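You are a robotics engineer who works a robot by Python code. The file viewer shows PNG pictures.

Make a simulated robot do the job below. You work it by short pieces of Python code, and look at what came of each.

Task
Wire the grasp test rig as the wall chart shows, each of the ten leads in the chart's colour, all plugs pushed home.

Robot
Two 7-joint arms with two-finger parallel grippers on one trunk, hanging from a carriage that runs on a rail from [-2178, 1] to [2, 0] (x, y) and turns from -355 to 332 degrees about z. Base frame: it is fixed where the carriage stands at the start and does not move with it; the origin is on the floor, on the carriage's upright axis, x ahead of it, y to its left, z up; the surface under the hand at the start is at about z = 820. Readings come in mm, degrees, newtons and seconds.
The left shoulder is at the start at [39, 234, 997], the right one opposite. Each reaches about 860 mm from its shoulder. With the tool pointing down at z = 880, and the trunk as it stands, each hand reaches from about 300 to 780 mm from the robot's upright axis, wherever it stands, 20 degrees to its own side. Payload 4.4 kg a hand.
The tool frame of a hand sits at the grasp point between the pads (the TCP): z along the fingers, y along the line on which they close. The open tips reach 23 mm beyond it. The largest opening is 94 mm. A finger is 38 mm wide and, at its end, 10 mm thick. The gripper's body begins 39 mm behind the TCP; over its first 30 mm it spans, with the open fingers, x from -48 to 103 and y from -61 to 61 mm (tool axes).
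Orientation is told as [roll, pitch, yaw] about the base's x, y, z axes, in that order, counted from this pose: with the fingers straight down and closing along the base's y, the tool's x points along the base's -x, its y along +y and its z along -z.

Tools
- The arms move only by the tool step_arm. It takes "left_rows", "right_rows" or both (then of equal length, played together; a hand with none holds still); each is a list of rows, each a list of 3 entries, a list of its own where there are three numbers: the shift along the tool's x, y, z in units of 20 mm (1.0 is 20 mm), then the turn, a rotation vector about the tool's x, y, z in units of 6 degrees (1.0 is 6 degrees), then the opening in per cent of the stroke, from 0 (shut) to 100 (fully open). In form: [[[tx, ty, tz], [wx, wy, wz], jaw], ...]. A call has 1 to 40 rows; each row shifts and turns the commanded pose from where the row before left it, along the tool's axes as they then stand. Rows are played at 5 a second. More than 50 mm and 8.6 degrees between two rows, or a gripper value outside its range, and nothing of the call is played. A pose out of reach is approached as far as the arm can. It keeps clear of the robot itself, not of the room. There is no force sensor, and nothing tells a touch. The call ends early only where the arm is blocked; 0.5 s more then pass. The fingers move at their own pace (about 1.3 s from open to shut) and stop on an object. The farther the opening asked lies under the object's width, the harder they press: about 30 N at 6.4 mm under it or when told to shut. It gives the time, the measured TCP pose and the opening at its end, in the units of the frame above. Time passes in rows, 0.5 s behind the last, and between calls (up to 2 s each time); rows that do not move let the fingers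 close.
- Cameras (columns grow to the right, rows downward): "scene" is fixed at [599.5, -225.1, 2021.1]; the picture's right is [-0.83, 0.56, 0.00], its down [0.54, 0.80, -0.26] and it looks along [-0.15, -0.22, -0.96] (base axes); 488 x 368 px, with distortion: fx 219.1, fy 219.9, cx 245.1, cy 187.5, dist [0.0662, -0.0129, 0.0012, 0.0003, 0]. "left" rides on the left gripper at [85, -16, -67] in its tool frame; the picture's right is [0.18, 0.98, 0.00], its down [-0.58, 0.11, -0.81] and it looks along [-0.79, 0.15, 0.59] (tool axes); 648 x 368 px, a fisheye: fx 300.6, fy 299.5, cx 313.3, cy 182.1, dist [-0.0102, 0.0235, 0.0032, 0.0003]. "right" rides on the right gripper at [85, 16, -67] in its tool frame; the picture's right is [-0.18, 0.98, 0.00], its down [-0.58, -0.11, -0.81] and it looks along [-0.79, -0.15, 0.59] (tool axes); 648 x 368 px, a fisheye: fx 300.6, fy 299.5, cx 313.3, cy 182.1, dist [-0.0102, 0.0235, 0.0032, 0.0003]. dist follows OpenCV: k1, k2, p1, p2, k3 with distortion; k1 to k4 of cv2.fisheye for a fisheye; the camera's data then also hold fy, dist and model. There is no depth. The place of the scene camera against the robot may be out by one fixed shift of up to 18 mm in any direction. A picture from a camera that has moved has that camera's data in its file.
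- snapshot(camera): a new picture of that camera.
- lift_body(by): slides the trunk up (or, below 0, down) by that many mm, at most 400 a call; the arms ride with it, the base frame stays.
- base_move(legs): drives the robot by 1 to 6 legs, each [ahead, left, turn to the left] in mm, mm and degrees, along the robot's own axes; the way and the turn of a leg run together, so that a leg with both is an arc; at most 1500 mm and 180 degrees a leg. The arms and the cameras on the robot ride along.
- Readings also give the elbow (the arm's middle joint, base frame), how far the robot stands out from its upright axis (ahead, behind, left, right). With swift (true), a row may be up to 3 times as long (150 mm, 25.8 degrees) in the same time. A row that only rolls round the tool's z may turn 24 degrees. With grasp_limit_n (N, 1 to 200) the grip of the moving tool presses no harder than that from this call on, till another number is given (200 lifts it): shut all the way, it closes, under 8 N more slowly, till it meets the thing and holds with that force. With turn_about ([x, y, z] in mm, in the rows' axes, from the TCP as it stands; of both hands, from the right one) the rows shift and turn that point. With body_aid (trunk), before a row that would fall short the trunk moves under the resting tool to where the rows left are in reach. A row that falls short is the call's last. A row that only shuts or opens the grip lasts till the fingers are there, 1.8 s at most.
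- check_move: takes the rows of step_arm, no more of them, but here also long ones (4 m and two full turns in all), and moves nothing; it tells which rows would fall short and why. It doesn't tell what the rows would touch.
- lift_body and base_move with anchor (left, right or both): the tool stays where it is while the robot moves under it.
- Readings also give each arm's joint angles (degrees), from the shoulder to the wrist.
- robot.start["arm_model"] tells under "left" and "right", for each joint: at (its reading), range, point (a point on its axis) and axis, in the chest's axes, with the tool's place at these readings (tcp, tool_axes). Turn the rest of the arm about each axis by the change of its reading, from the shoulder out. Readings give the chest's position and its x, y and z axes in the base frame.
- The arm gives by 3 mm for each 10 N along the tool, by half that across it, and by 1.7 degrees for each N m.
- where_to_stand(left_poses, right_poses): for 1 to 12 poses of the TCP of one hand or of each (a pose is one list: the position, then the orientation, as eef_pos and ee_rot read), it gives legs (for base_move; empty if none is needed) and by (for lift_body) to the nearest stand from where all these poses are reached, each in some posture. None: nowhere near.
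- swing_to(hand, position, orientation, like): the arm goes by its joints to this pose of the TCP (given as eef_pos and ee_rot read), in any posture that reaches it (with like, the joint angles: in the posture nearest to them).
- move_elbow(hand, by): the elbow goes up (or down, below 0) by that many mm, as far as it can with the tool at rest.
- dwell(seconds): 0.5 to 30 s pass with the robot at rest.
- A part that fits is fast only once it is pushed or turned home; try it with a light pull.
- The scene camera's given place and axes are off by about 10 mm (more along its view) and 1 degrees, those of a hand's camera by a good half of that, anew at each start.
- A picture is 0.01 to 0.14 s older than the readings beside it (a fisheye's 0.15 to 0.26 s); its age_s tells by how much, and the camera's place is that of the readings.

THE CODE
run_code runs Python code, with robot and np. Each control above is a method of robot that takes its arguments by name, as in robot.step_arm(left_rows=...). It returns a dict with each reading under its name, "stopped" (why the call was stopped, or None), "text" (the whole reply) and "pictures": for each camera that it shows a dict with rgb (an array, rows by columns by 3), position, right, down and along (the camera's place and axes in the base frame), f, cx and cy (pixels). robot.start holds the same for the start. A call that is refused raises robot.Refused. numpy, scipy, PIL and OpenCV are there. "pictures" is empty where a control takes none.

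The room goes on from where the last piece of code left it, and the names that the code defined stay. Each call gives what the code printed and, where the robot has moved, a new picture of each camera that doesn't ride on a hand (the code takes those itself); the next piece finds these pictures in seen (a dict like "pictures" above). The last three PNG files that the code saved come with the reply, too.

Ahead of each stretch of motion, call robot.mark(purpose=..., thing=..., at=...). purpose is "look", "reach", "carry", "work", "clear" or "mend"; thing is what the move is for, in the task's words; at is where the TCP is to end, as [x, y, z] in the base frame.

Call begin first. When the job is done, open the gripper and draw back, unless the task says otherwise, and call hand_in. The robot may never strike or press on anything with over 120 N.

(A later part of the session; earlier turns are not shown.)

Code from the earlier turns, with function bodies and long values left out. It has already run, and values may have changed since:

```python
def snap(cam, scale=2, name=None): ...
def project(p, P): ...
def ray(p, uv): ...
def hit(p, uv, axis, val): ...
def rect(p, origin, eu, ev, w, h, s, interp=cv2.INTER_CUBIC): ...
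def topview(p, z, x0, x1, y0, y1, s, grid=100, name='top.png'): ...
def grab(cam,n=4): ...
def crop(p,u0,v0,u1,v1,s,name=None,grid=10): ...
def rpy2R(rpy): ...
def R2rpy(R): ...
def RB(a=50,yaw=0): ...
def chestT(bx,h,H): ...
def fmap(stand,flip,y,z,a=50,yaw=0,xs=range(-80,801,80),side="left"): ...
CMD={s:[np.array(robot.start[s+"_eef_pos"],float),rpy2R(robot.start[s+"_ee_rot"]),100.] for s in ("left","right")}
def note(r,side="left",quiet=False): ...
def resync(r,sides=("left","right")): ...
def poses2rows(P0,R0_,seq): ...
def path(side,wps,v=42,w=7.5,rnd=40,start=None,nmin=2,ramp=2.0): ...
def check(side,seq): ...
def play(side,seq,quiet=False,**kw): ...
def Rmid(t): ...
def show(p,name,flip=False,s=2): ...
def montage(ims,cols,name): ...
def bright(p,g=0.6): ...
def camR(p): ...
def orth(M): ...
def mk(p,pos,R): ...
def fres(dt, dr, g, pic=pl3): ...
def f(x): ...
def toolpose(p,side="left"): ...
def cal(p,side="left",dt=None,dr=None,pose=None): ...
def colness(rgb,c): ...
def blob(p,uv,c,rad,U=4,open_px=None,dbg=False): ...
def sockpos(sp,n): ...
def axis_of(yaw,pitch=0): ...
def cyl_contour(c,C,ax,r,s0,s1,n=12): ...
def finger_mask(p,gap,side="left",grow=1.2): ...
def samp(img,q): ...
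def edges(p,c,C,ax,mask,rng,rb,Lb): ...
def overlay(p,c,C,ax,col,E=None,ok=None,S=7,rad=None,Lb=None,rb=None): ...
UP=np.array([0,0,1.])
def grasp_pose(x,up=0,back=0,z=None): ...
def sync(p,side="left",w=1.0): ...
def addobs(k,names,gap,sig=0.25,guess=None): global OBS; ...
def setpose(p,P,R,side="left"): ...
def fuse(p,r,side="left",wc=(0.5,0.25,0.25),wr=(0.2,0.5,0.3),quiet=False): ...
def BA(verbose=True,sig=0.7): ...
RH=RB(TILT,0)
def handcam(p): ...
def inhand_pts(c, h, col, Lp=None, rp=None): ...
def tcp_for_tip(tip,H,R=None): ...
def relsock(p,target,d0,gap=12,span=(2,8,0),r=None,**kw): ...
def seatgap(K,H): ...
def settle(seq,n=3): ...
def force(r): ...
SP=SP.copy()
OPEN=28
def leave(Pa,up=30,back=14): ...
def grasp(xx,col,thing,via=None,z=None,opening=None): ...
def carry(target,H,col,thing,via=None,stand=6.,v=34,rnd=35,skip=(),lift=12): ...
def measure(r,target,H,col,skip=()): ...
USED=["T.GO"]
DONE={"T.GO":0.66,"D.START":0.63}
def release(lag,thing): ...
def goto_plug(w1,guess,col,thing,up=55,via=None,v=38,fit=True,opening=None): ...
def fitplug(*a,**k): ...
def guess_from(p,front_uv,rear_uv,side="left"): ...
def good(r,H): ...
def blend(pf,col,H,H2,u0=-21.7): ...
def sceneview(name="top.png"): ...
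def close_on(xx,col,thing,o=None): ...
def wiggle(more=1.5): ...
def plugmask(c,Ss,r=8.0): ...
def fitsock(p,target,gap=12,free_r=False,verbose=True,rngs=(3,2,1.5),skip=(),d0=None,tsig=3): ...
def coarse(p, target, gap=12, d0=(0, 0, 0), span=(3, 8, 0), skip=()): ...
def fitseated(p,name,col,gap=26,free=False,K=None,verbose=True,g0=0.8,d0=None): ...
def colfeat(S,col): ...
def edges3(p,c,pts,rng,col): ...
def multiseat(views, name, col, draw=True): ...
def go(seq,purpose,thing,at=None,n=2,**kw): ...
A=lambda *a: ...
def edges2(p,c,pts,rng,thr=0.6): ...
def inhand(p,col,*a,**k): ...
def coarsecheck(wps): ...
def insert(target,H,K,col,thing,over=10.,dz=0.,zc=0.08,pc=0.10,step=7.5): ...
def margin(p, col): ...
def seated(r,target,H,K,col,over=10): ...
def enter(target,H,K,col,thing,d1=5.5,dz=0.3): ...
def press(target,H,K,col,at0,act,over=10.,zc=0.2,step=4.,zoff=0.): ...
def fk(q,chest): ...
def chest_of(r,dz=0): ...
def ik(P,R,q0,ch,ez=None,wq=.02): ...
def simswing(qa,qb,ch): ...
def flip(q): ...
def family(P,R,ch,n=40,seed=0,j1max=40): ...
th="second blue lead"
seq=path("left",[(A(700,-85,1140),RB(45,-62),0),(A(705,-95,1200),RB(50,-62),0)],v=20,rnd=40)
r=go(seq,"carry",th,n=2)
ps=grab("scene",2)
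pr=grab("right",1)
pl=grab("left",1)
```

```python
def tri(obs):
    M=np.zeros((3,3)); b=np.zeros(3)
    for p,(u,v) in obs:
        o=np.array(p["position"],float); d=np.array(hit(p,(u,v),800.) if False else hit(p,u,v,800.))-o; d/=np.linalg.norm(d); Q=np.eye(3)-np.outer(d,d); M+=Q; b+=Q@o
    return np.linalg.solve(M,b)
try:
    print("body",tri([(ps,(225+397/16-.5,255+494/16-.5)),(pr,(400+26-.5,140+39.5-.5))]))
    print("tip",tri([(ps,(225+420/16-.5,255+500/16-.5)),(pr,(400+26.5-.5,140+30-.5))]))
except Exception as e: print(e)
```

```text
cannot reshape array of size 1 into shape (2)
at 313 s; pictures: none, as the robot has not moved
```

```python
def tri(obs):
    M=np.zeros((3,3)); b=np.zeros(3)
    for p,uv in obs:
        o=np.array(p["position"],float); d=ray(p,uv)[0]; Q=np.eye(3)-np.outer(d,d); M+=Q; b+=Q@o
    return np.linalg.solve(M,b)
print("body",tri([(ps,(225+397/16-.5,255+494/16-.5)),(pr,(400+26-.5,140+39.5-.5))]).round())
print("tip",tri([(ps,(225+420/16-.5,255+500/16-.5)),(pr,(400+26.5-.5,140+30-.5))]).round())
print("tip2",tri([(ps,(225+395/16-.5,255+330/16-.5)),(pr,(400+18-.5,140+62.5-.5))]).round())
print("edge",hit(pr,(400+26.5-.5,140+27),2,820.3))
wps=[(A(685,-140,1205),RB(45,-45),0),(A(560,-140,1090),RB(28,-8),0),(A(430,-135,950),RB(10,0),0),(A(335,-135,862),RB(0,0),0),(A(322,-135,846),RB(0,0),0)]
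print(coarsecheck(wps))
q=np.array(r["left_joint angles"]); ch=chest_of(r)
for P,R,_ in wps:
    q,el,e=ik(P,R,q,ch); print(P,q.round(),el.round(),round(e,1))
```

```text
body [682. -59. 822.]
tip [680. -48. 782.]
tip2 [ 652. -111.  925.]
edge [[576.17705493 -65.4334299  820.3       ]]
(5, 'every row is in reach')
[ 685. -140. 1205.] [  45.  131.  -89.   92.   -9.   70. -116.] [ 537.  112. 1479.] 0.0
[ 560. -140. 1090.] [  31.  134.  -95.  131.    2.    6. -103.] [ 525.   81. 1522.] 0.0
[ 430. -135.  950.] [  25.  104.  -97.  141.   14.  -39. -102.] [ 603.  -16. 1372.] 0.0
[ 335. -135.  862.] [ 25.  78. -98. 135.  20. -58. -99.] [ 592.  -85. 1221.] 0.0
[ 322. -135.  846.] [ 24.  74. -98. 133.  19. -59. -97.] [ 584.  -93. 1199.] 0.0
at 316 s; pictures: scene
```

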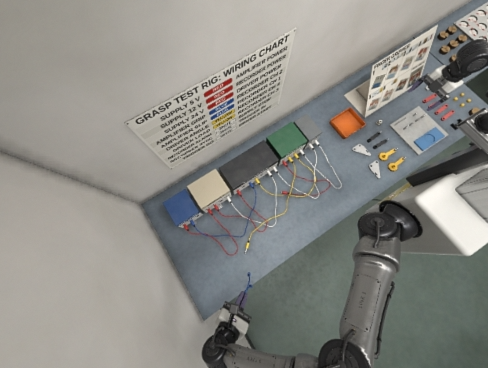

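```python
wps=[(A(700,-128,1248),RB(42,-52),0),(A(585,-137,1150),RB(30,-14),0),(A(440,-137,985),RB(14,0),0),(A(328,-135,866),RB(0,0),0),(A(318,-135,846),RB(0,0),0)]
seq=path("left",wps,v=[16,26,28,26,14],rnd=[25,60,60,12]); print(len(seq))
r=go(seq,"carry",th,n=2)
pl=grab("left",3); plf=fuse(pl,r); show(pl,"left.png"); print(r["left_finger_gap"],force(r))
pr=grab("right",3); crop(pr,250,60,480,260,6,grid=0).rotate(180).save("right.png"); sceneview()
```

```text
27
t=323.5 stopped=None pos=[ 321.4 -137.8  845.4] rot=[-0.1, 0.0, 90.1] gap=3.1 | meas-cmd [ 3.4 -2.8 -0.6] [ 0.  -0.1  0.1] | q=[11.7, 74.0, -84.3, 133.5, 19.6, -61.4, -100.7] elbow=[582.4, -75.7, 1188.0] chest=[-1.4, -0.5, 1319.6]
cam-cmd [ 0.4 -2.6 -0.6] [-0.12 -0.05  0.21] read-cmd [ 3.4 -2.8 -0.6] [ 0.  -0.1  0.1]
3.1 [0. 0. 0.]
at 324 s; pictures: scene, left.png, right.png, top.png
```

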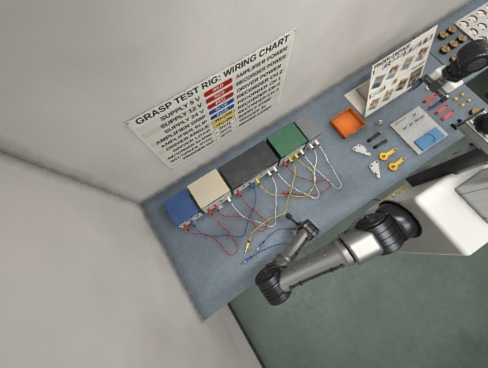

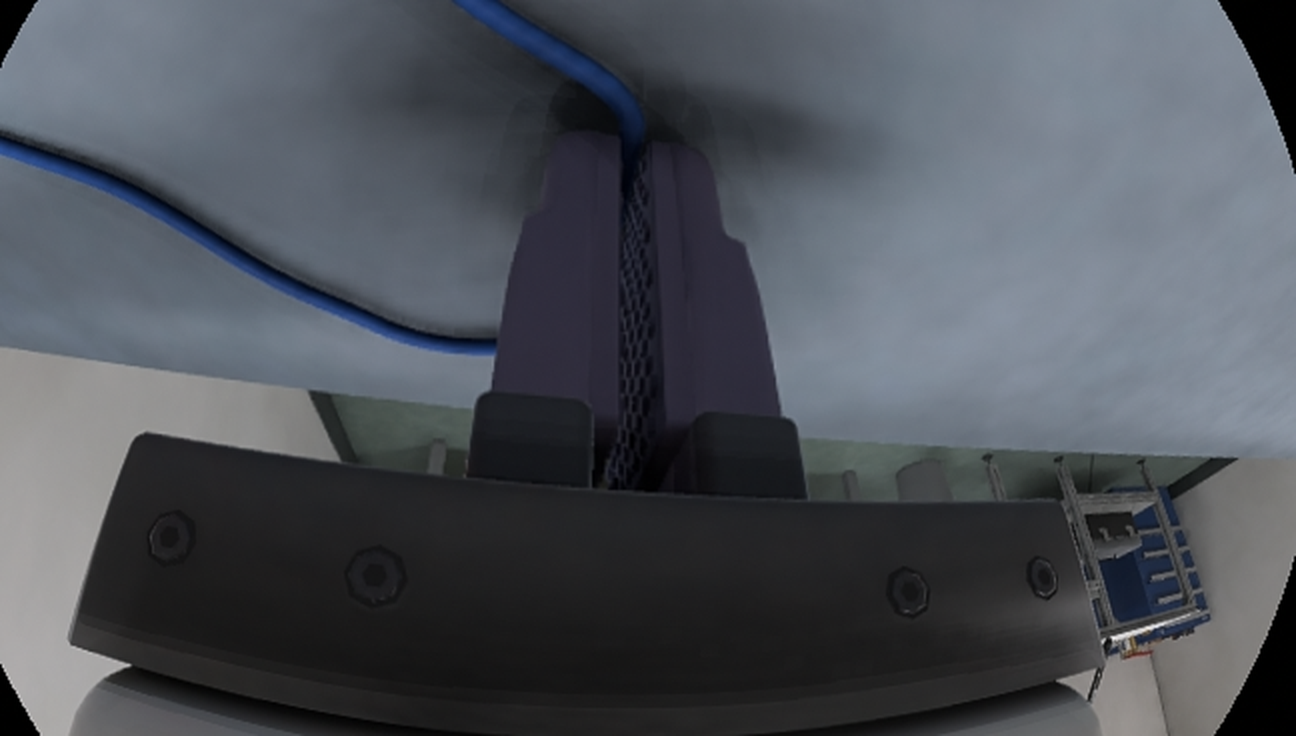

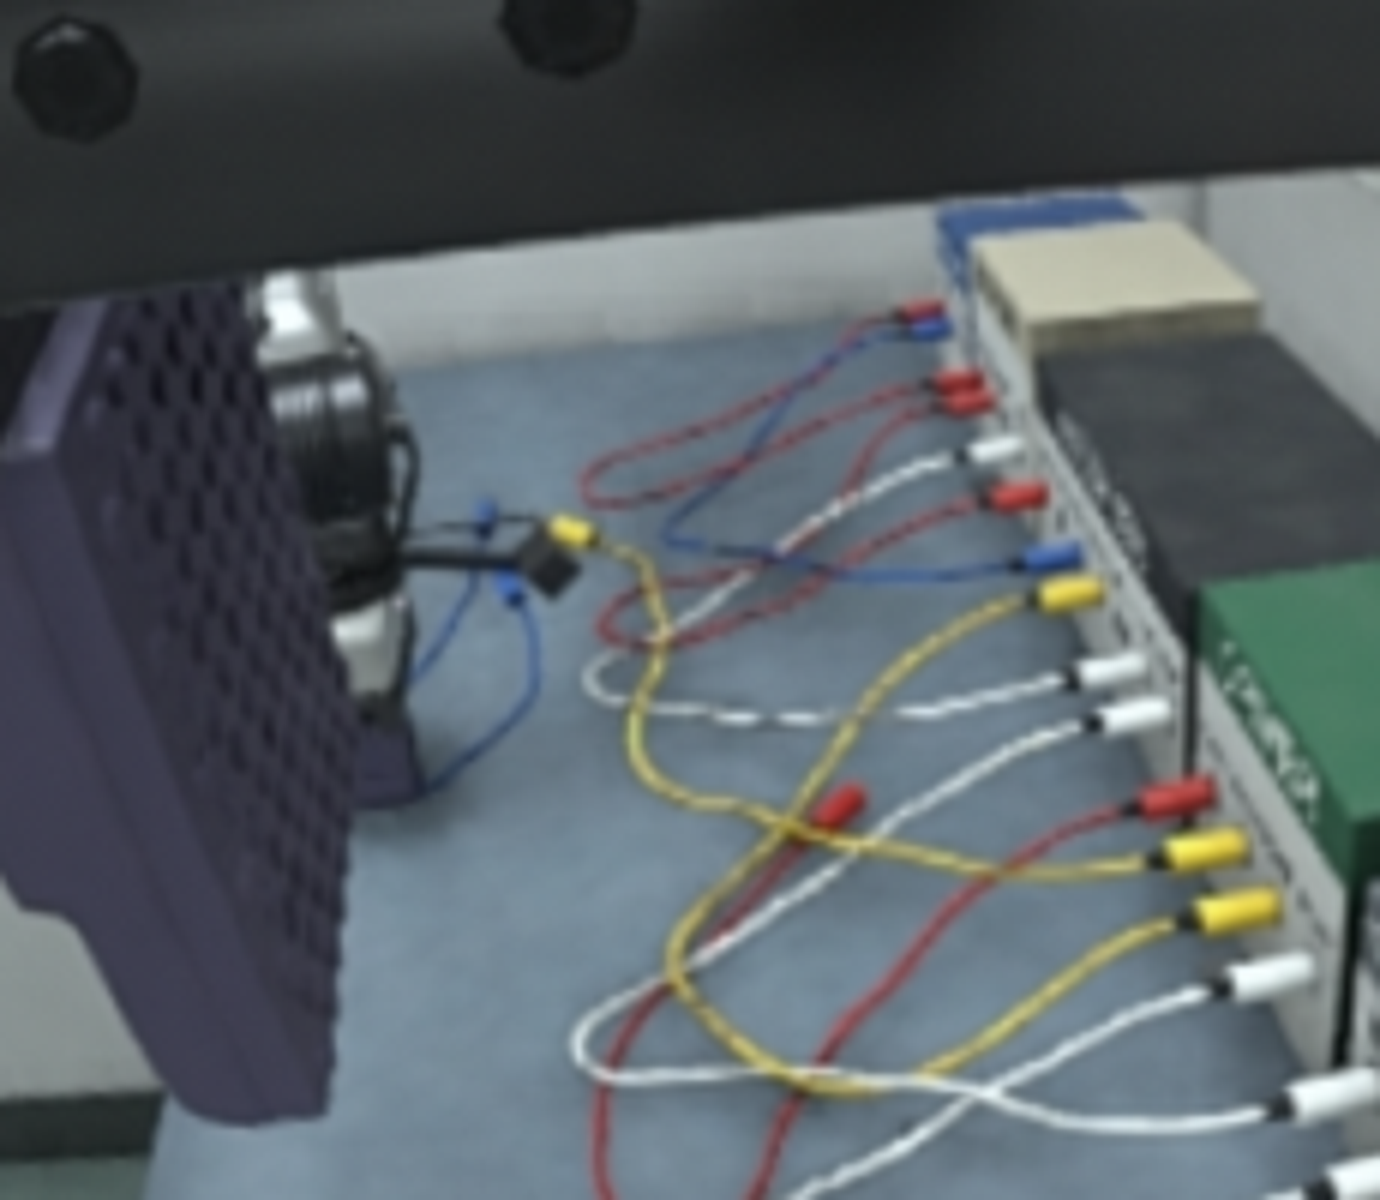

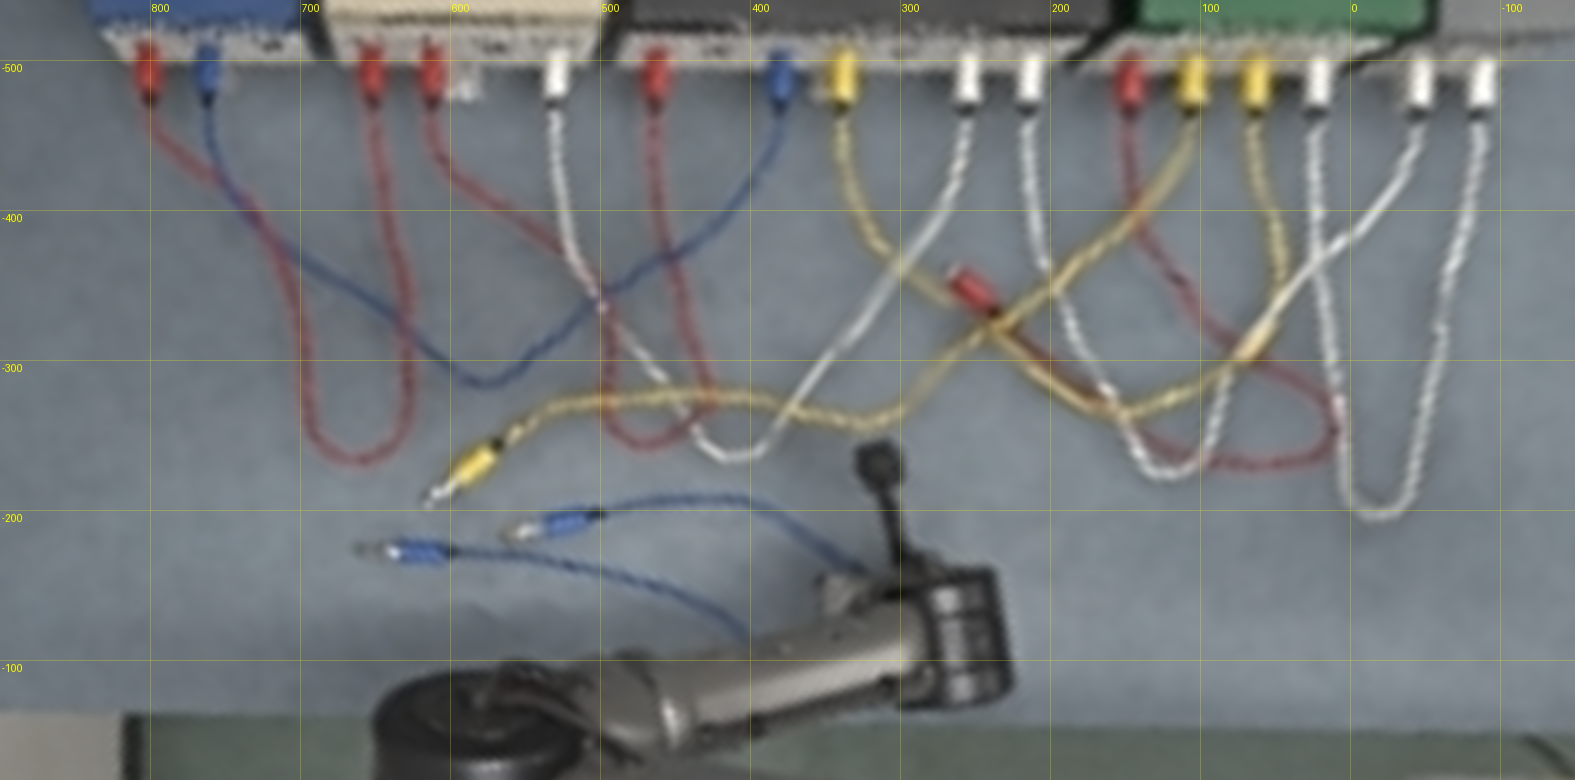

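```python
q=np.array(r["left_joint angles"]); ch=chest_of(r)
for yaw in (130,120):
    Pg,Rg=grasp_pose((589,-229,yaw))
    print(yaw,Pg.round())
    for qq in family(Pg,Rg,ch): print("  ",qq.round(),fk(qq,ch)[2][3].round())
    Pu,_=grasp_pose((589,-229,yaw),60)
    wps=[(A(325,-137,880),RB(0,0),OPEN),(A(450,-180,925),RB(25,60),OPEN),(Pu,Rg,OPEN),(Pg,Rg,OPEN),(Pg+UP*100,RB(57,100),0),(A(400,-400,960),RB(57,10),0),(A(311,-450,895),RH,0)]
    print(coarsecheck(wps))
```

```text
130 [ 576. -240.  849.]
   [  11.   66.  -55.   92.   39. -106.  -18.] [ 563.  -97. 1150.]
   [   1.   62.  -40.   92.   31. -110.  -24.] [ 553.  -74. 1126.]
   [  -6.   56.  -25.   92.   21. -114.  -32.] [ 534.  -48. 1095.]
   [  -8.   18.   20.   92.  -35. -108.  -77.] [362. -21. 967.]
   [ -2.   5.  35.  92. -52. -97. -90.] [285. -59. 948.]
(12, 'every row is in reach')
120 [ 574. -238.  849.]
   [  19.   69.  -70.   96.   36. -101.  -17.] [ 571. -108. 1171.]
   [   8.   67.  -55.   96.   31. -104.  -22.] [ 567.  -87. 1154.]
   [  -2.   63.  -40.   96.   24. -107.  -28.] [ 557.  -63. 1131.]
   [ -10.   57.  -25.   96.   15. -110.  -36.] [ 538.  -35. 1101.]
   [ -15.   47.  -10.   96.    1. -112.  -49.] [ 501.   -6. 1059.]
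   [ -16.   33.    5.   96.  -18. -110.  -66.] [ 437.   13. 1009.]
   [ -12.   17.   20.   96.  -36. -101.  -83.] [353.   3. 967.]
   [ -5.   3.  35.  96. -51. -89. -95.] [271. -36. 946.]
(12, 'every row is in reach')
at 324 s; pictures: scene
```

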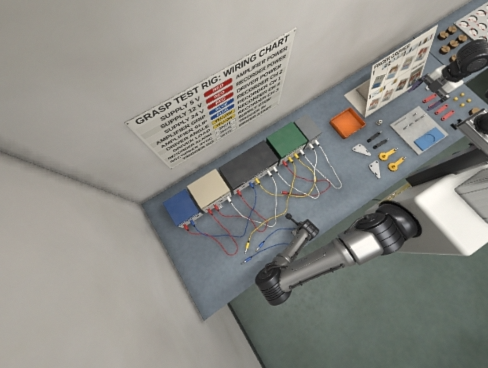

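```python
P0,R0_=CMD["left"][:2]
robot.mark(purpose="clear",thing=th,at=[float(v) for v in P0+UP*40])
play("left",[(P0,R0_,OPEN)],quiet=True)
th="yellow lead, CH 4 end"
w1=(P0+A(3,0,42),R0_,OPEN)
r,plf,xx,pr=goto_plug(w1,(589,-229,127),"y",th,up=55,via=[(A(450,-180,930),RB(25,60),OPEN)])
print(xx)
topview(cal(plf),826,480,700,-320,-130,6,grid=20,name="top.png")
```

```text
t=329.6 stopped=None pos=[ 574.  -240.4  903.9] rot=[0.3, 56.7, -142.8] gap=26.0 | meas-cmd [-0.9 -0.8  0. ] [-0.3  0.1 -0.1] | q=[20.0, 74.4, -65.2, 102.3, 44.3, -107.2, -15.2] elbow=[586.6, -101.1, 1203.7] chest=[-1.4, -0.4, 1319.6]
cam-cmd [-0.6 -1.1  1.6] [-0.26  0.23  0.07] read-cmd [-0.9 -0.8  0. ] [-0.31  0.14 -0.05]
plug y [ 585.43 -230.76  129.43    6.89   29.45] n [24, 6, 6] med res px 0.12
[ 585.43217926 -230.76485799  129.43107794    6.88589786   29.44854784]
at 330 s; pictures: scene, right.png, a.png, top.png
```

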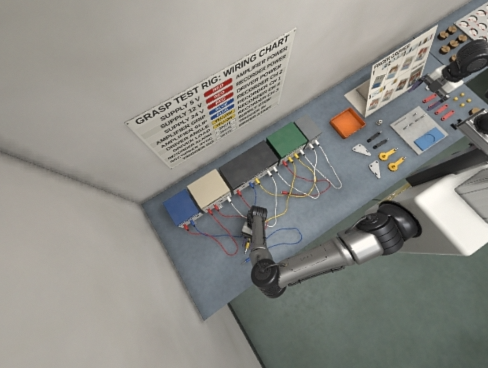

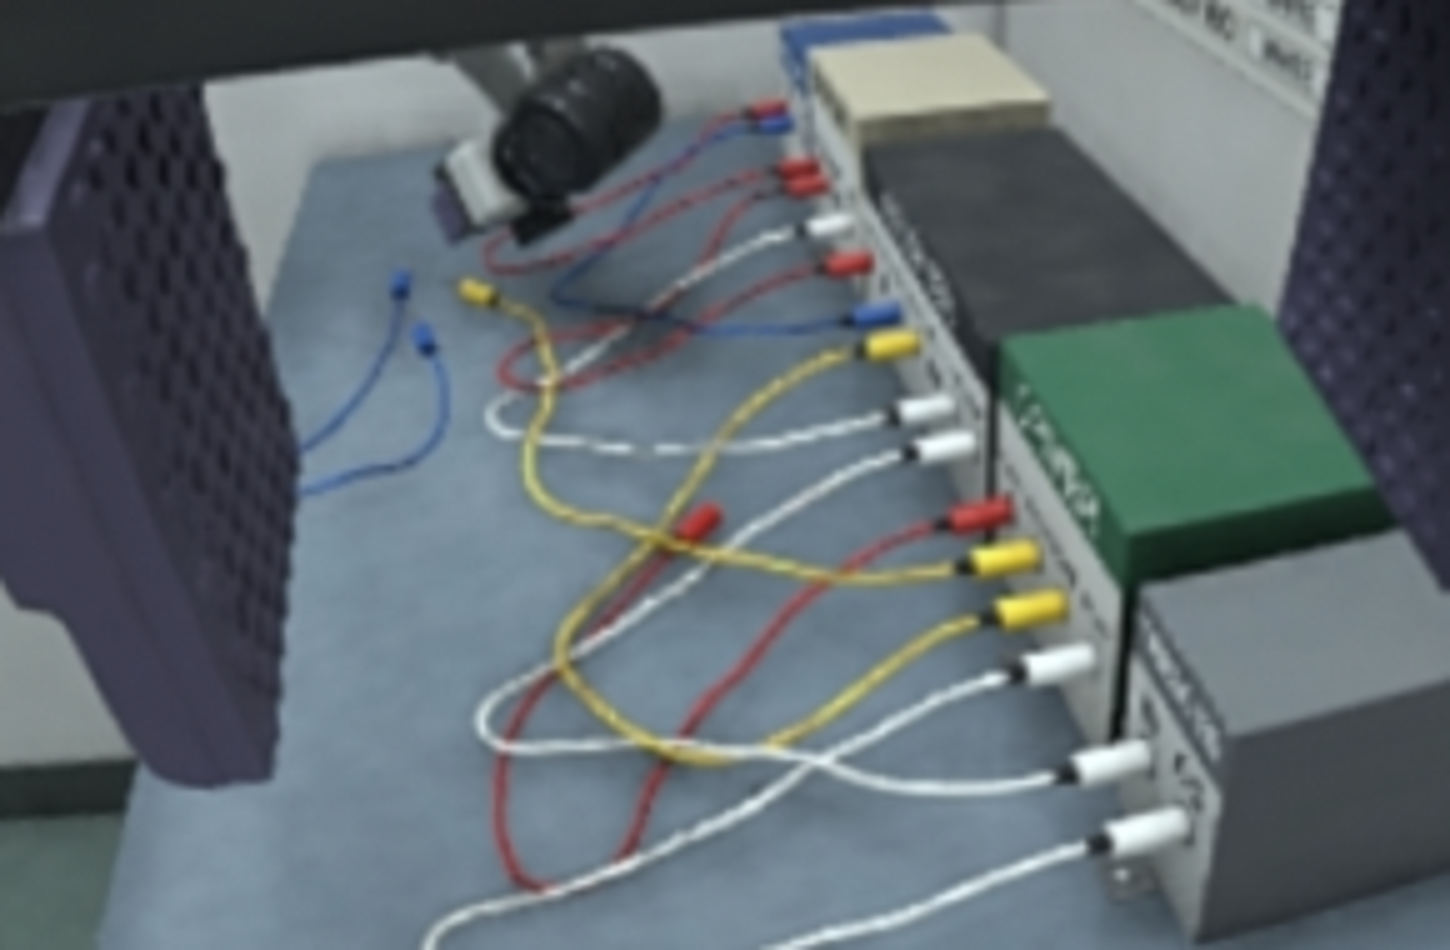

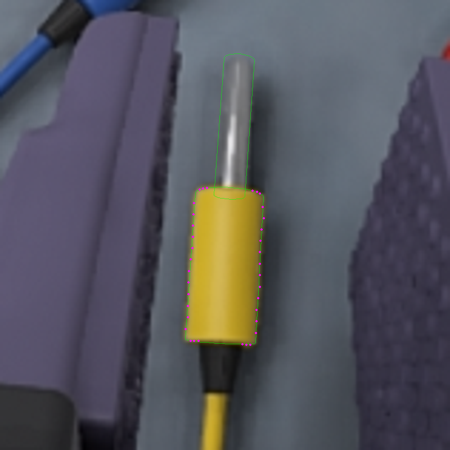

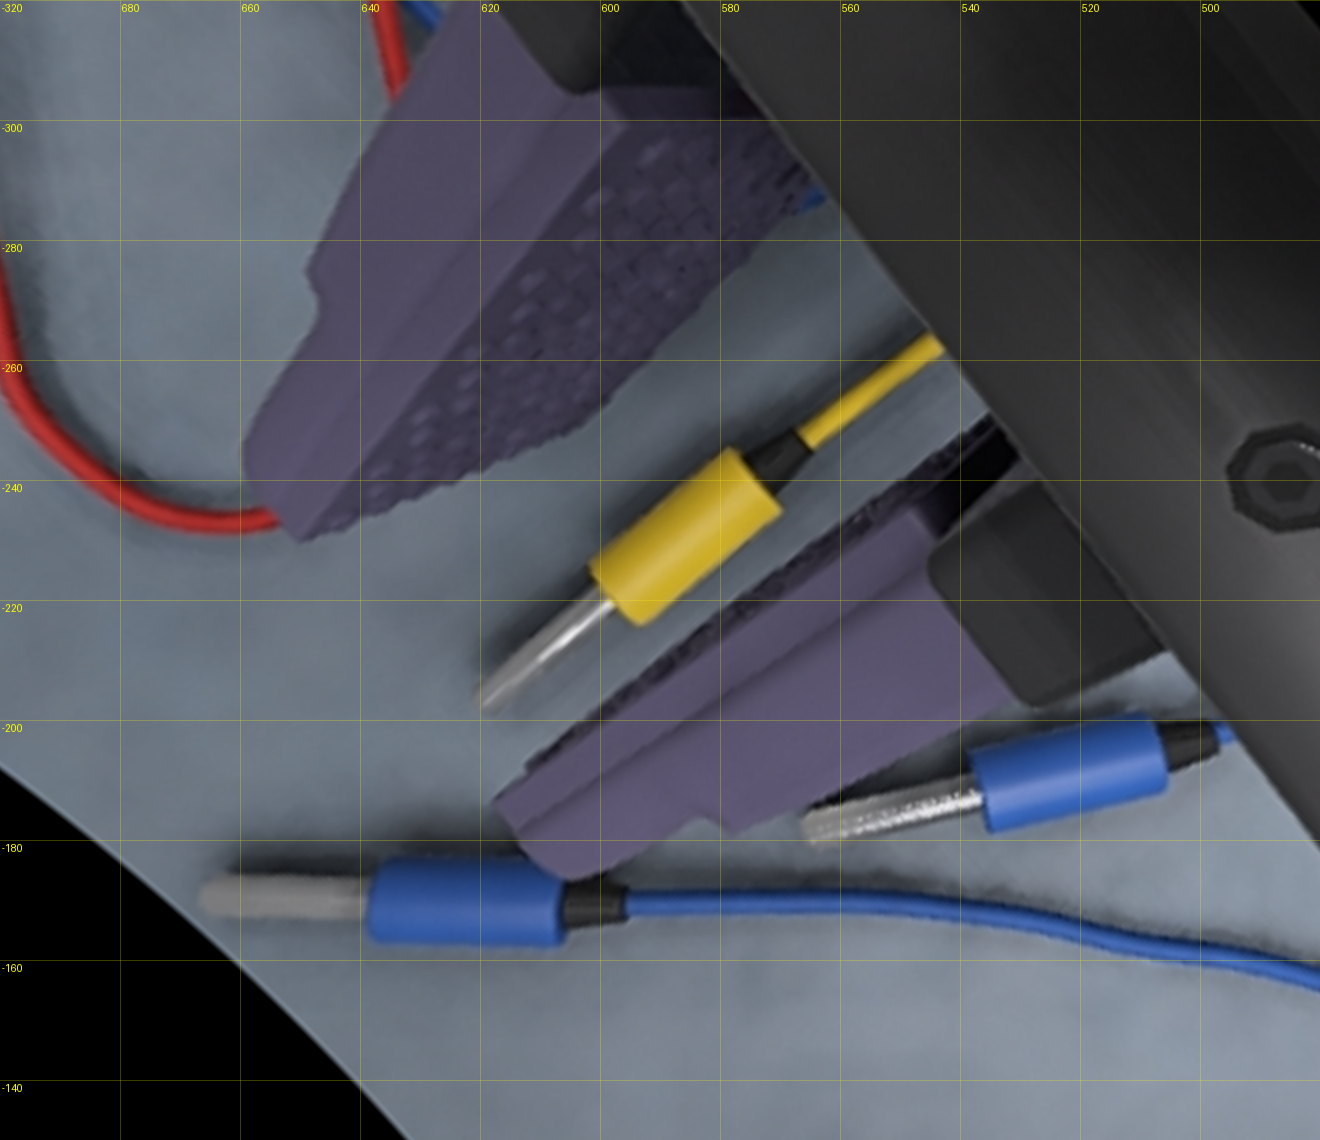

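```python
r,pf,H=grasp(xx,"y",th); print(good(r,H),r["left_finger_gap"],H["h"].round(2)); H["I"].save("a.png"); show(pf,"left.png")
```

```text
t=331.8 stopped=None pos=[ 572.5 -241.3  849.5] rot=[-0.2, 57.3, -140.9] gap=12.5 | meas-cmd [0.7 0.6 0.6] [ 0.3 -0.2 -0.2] | q=[20.7, 67.2, -68.7, 91.6, 42.9, -103.7, -14.6] elbow=[565.4, -117.9, 1164.7] chest=[-1.2, -0.2, 1321.6]
cam-cmd [-1.5 -0.3  1.1] [ 0.29 -0.23 -0.19] read-cmd [0.7 0.6 0.6] [ 0.27 -0.16 -0.16]
inhand [  0.26  31.84 -21.86  -0.58  -0.  ] tip [ -0.3  -61.59 -21.86] {'s': (8, 0.07), 'f': (6, -0.09), 'r': (6, -0.07), 'p': (24, -0.03), 't': (5, 0.85)}
True 12.5 [  0.26  31.84 -21.86  -0.58  -0.    29.75   3.14]
at 332 s; pictures: scene, a.png, left.png
```

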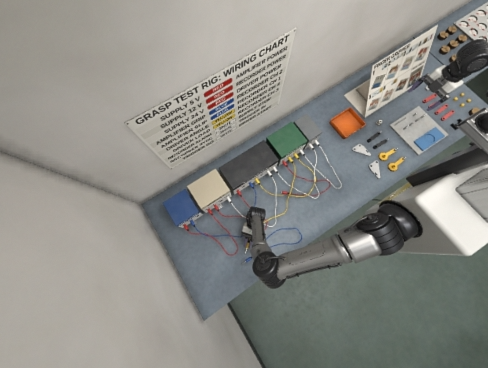

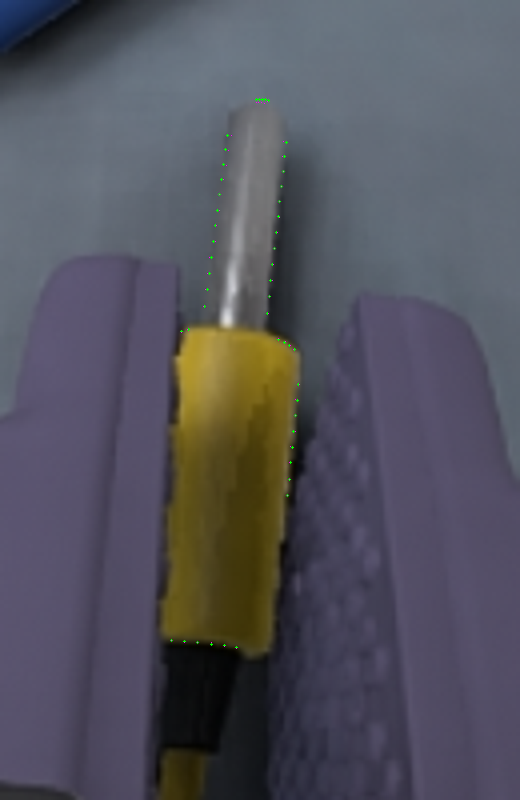

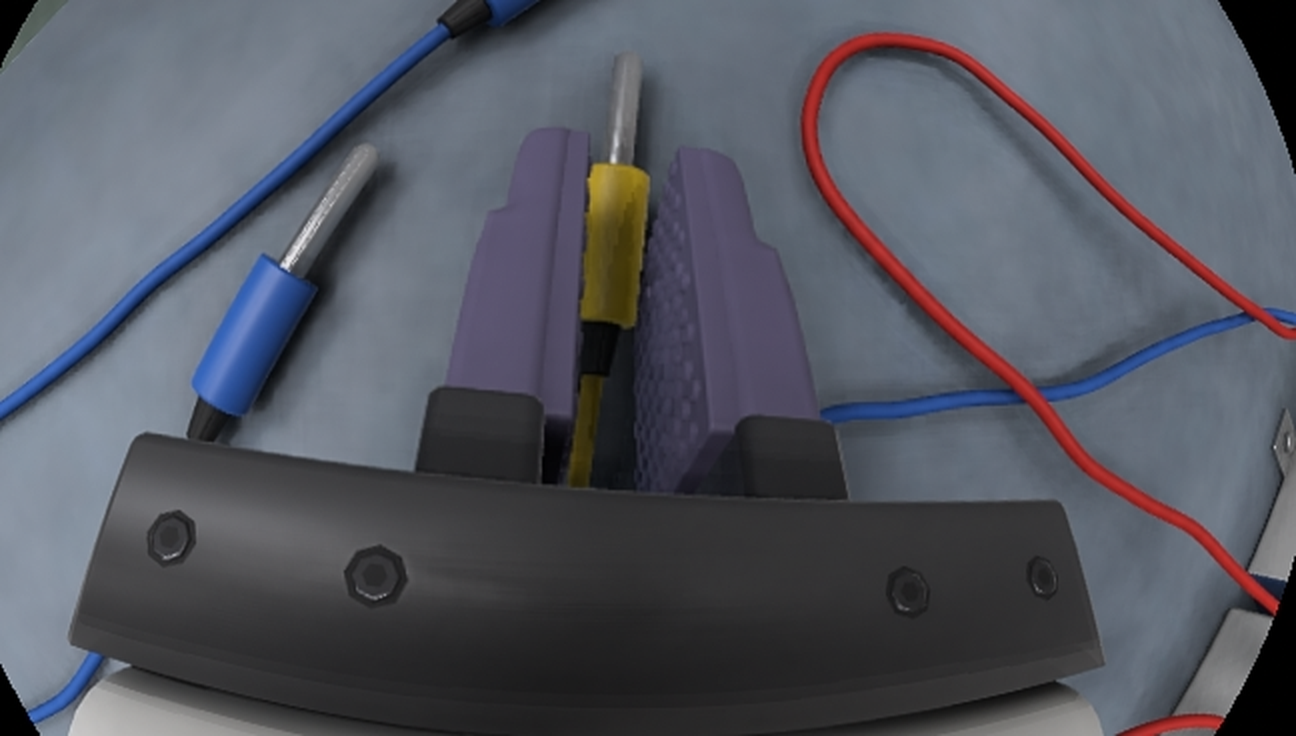

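```python
target="R.CH4"; Pt=tcp_for_tip(sockpos(SP,target)+[0,6,0],H); P0,R0_=CMD["left"][:2]
via=[(P0+A(-12,-8,75),RB(57,122),0),(A(470,-305,985),RB(57,65),0),(A(345,-375,965),RB(57,8),0),(Pt+[0,14,8],RH,0)]
out=carry(target,H,"y",th,via=via,v=[20,32,32,26,14],rnd=[35,60,40,10],skip=USED)
if out:
    r,pf,H2,K=out; H2=blend(pf,"y",H,H2,u0=-21.7); sceneview()
```

```text
t=337.5 stopped=None pos=[ 311.8 -433.7  893.1] rot=[-0.1, 57.3, 90.0] gap=12.5 | meas-cmd [-0.1 -0.9  0.9] [-0.3 -0.1  0.1] | q=[32.7, 62.3, -85.2, 114.1, -25.4, -54.2, -76.4] elbow=[548.8, -156.5, 1155.8] chest=[0.4, 0.4, 1322.1]
cam-cmd [0.7 0.3 0.5] [-0.31  0.    0.08] read-cmd [-0.1 -0.9  0.9] [-0.3  -0.05  0.08]
inhand [  0.32  31.88 -21.97   0.2    0.  ] tip [  0.5  -61.63 -21.97] {'s': (7, 0.07), 'f': (5, -0.01), 'r': (6, 0.01), 'p': (14, -0.25), 't': (4, -0.58)}
sock R.CH4 [ 0.09  0.57  0.37 -0.02  0.13 -0.03  9.04] sd [0.04 0.05 0.07] {'R.CH1': 33, 'R.CH2': 13, 'R.CH3': 12, 'R.CH4': 29, 'R.ALARM': 24, 'R.SYNC': 23, 'D.POWER': 24} med 0.06
socket-tip [-0.94 -5.15 -0.15] S [ 311.7  -499.83  870.67]
inhand [  0.35  31.85 -21.84   0.17  -0.  ] tip [  0.51 -61.6  -21.84] {'s': (7, 0.07), 'f': (5, 0.02), 'r': (6, 0.04), 'p': (14, -0.25), 't': (3, -0.5)}
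at 338 s; pictures: scene, a.png, top.png
```

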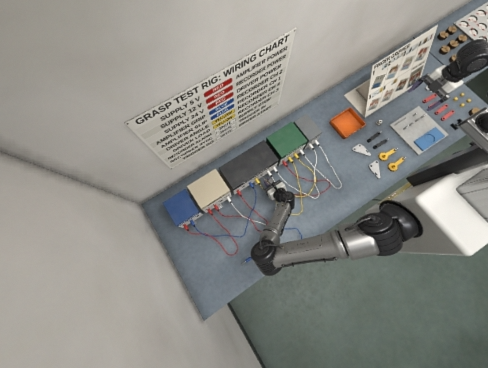

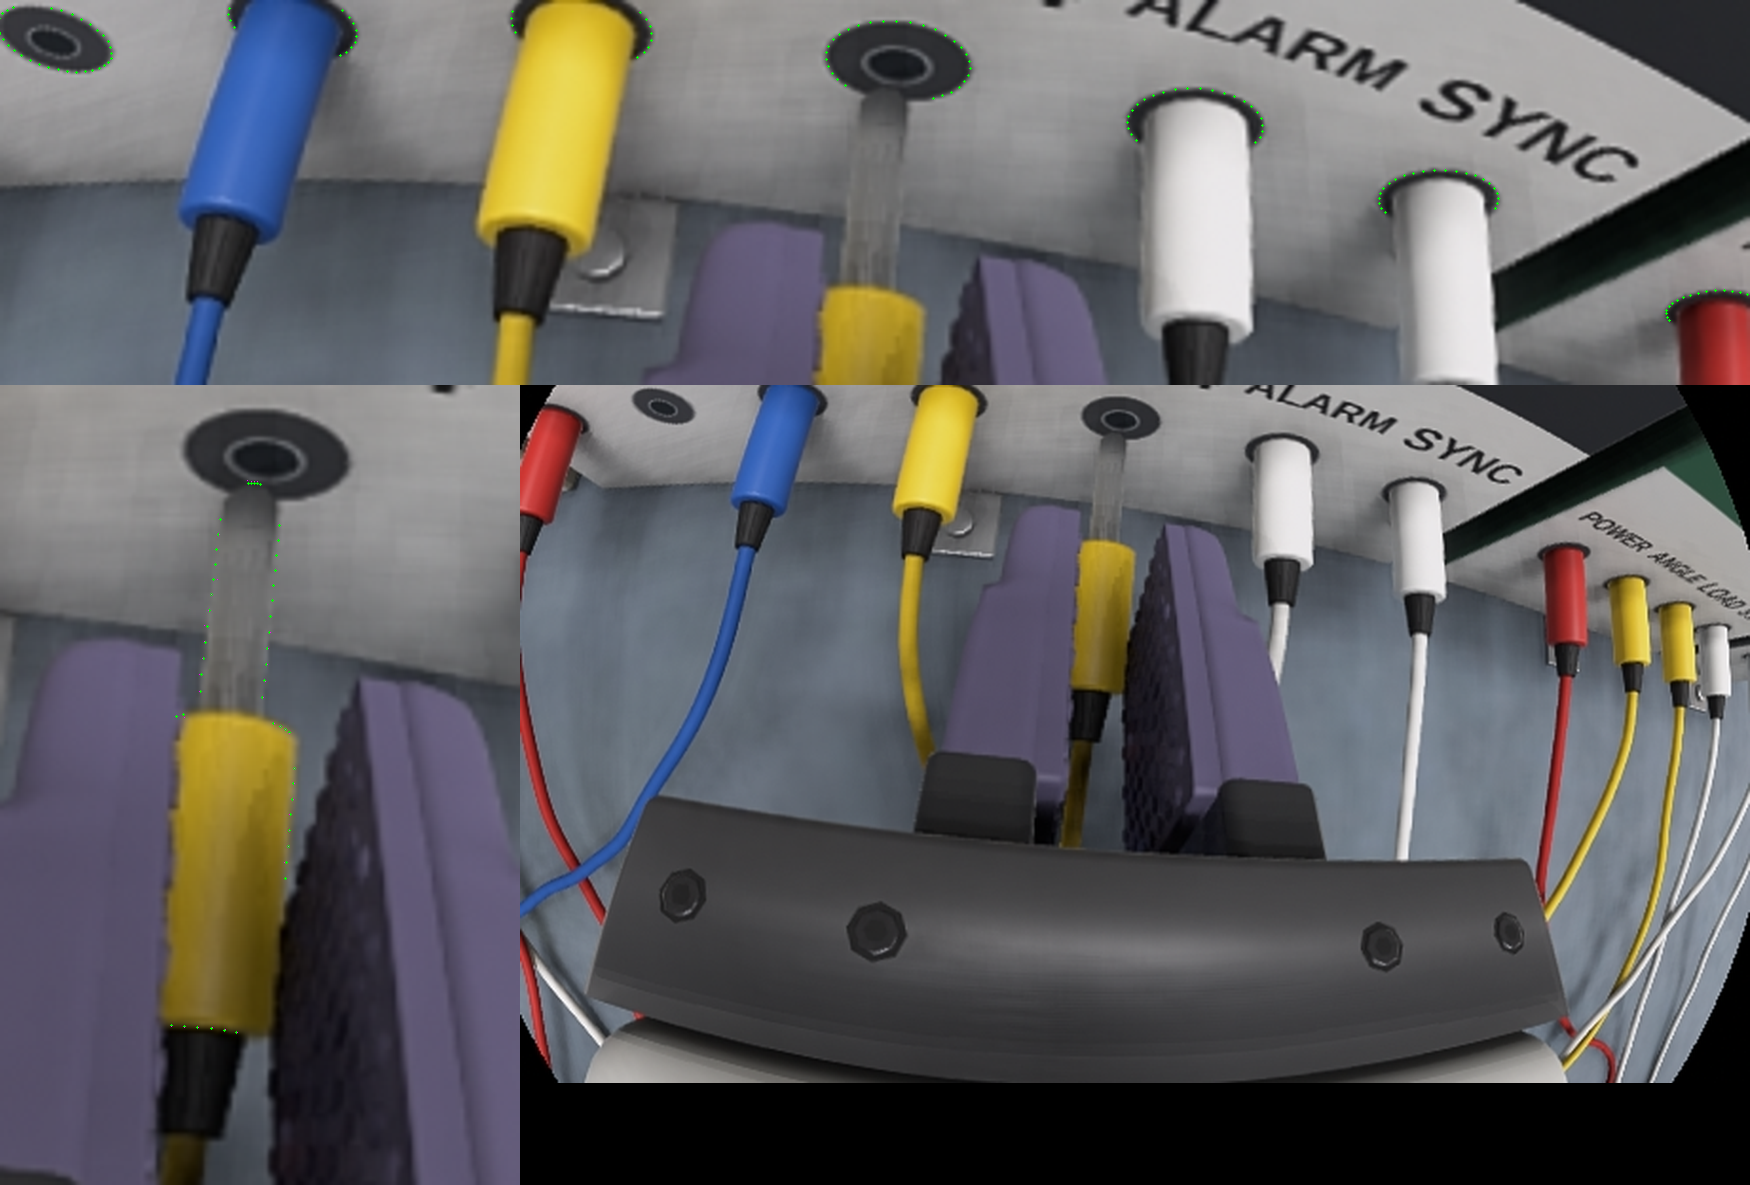

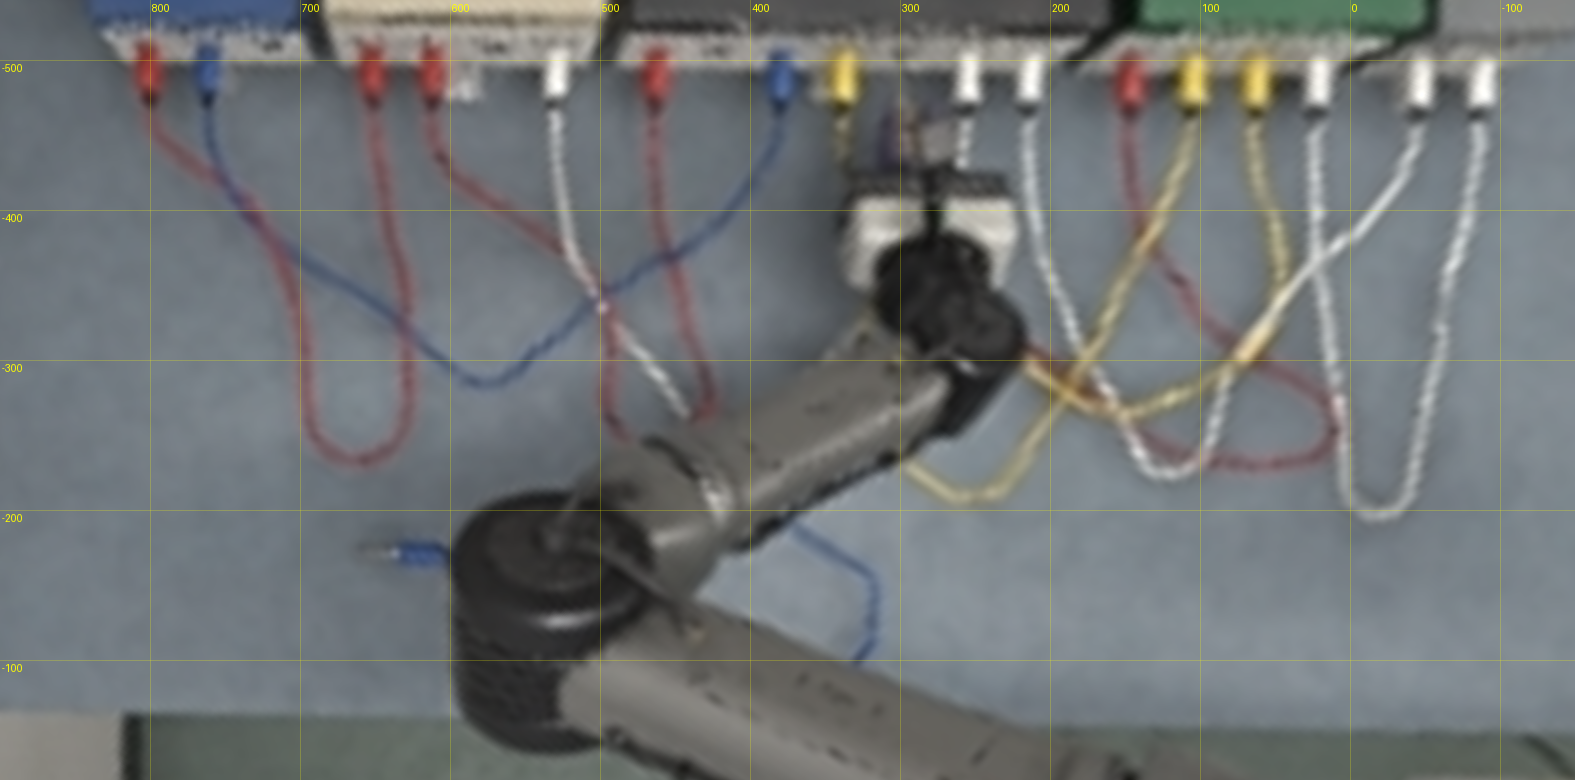

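```python
H2["tip"][0]=0.25
r,lag,gap,H3=insert(target,H2,K,"y",th,zc=0.14,dz=0.2)
```

```text
t=339.8 stopped=None pos=[ 311.1 -468.6  891. ] rot=[-0.1, 56.6, 89.6] gap=12.5 | meas-cmd [-0.4  9.4 -3.1] [ 1.4 -0.1 -0.3] | q=[36.2, 59.9, -84.3, 109.4, -20.3, -50.7, -79.7] elbow=[541.1, -175.2, 1153.5] chest=[-1.7, 2.7, 1323.0]
sock R.CH4 [-0.32 -9.5   2.21 -0.05  0.11 -0.08  9.02] sd [0.08 0.04 0.09] {'R.CH1': 36, 'R.CH2': 24, 'R.CH3': 24, 'R.CH4': 12, 'R.ALARM': 18, 'R.SYNC': 25, 'D.POWER': 25} med 0.07
inhand [  0.17  31.55 -20.98  -0.04] front edge, ring margin px [81.4  2.6]
trunk [ 0.138 -0.001  0.006] hand minus command [ 0.41 10.07 -1.84] FACE minus socket [0.2  0.5  0.41]
hand z moved -0.44
at 340 s; pictures: scene, a.png
```

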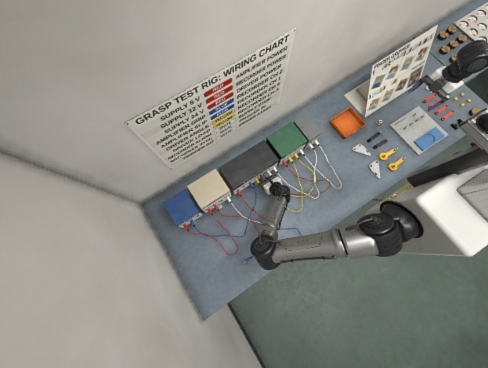

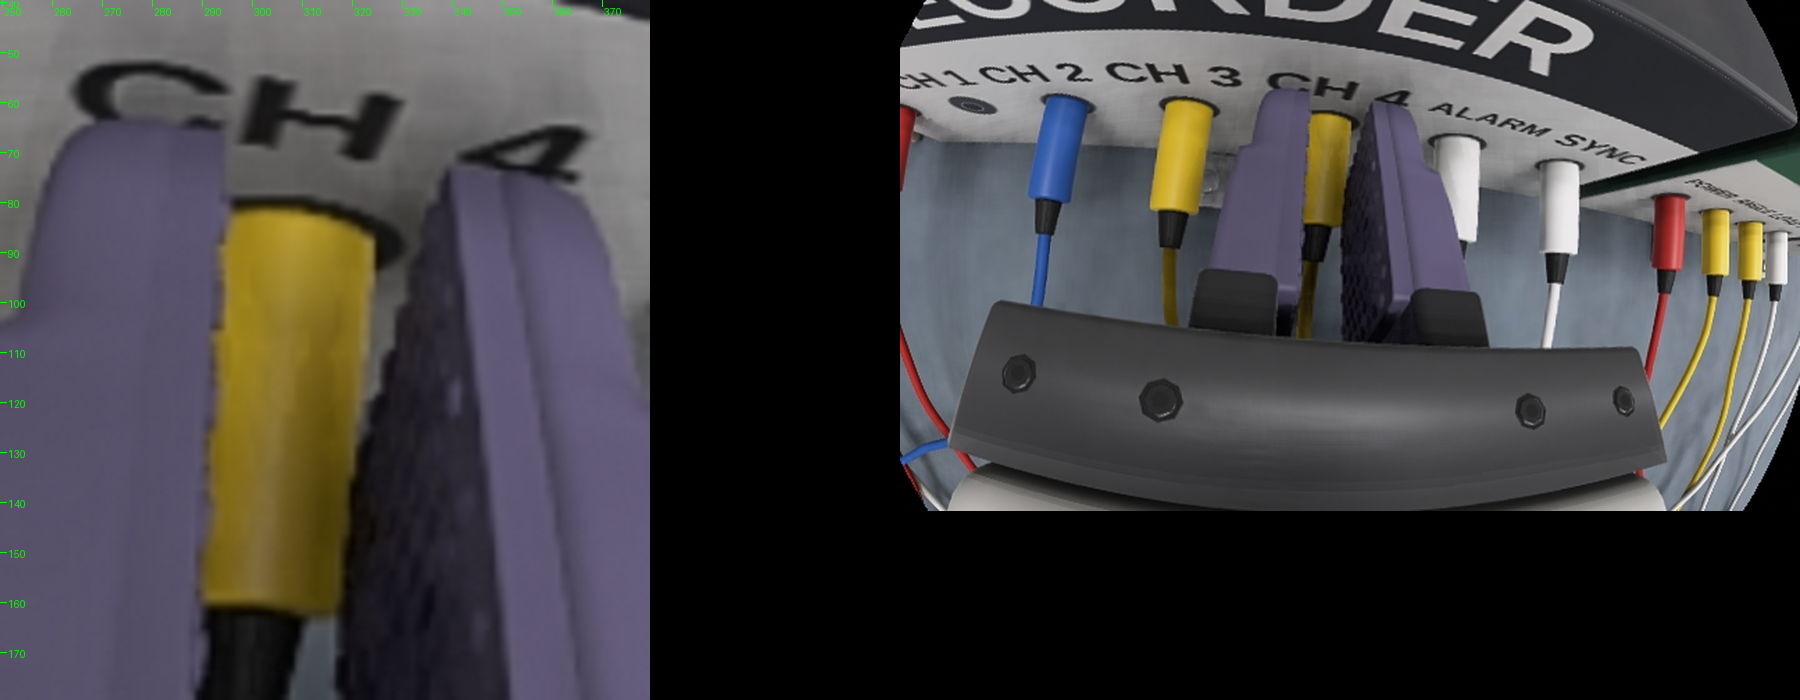

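```python
USED.append(target); DONE[target]=gap[1]
w1=release(lag,th); th="second blue lead, CH 1 end"
out=goto_plug(w1,(521.5,-191.3,103),"b",th,up=55,via=[(A(345,-380,955),RB(57,15),OPEN),(A(470,-240,945),RB(57,80),OPEN)])
if out:
    r,plf,xx,pr=out; print(xx); topview(cal(plf),826,420,680,-280,-110,6,grid=20,name="top.png")
```

```text
t=345.0 stopped=None pos=[ 505.7 -196.4  902.7] rot=[0.0, 57.2, -167.2] gap=26.4 | meas-cmd [ 1.3 -1.1 -1.2] [ 0.  -0.2 -0.2] | q=[11.9, 74.0, -70.0, 120.7, 23.3, -111.1, -15.0] elbow=[587.8, -81.0, 1193.2] chest=[-1.4, 0.3, 1321.3]
cam-cmd [ 0.8 -1.6  0. ] [ 0.15 -0.25  0.  ] read-cmd [ 1.3 -1.1 -1.2] [ 0.04 -0.19 -0.2 ]
plug b [ 522.45 -192.01  103.32    6.73   29.36] n [24, 6, 4] med res px 0.09
[ 522.45305582 -192.00746304  103.31927551    6.73432889   29.35959453]
at 345 s; pictures: scene, right.png, a.png, top.png
```

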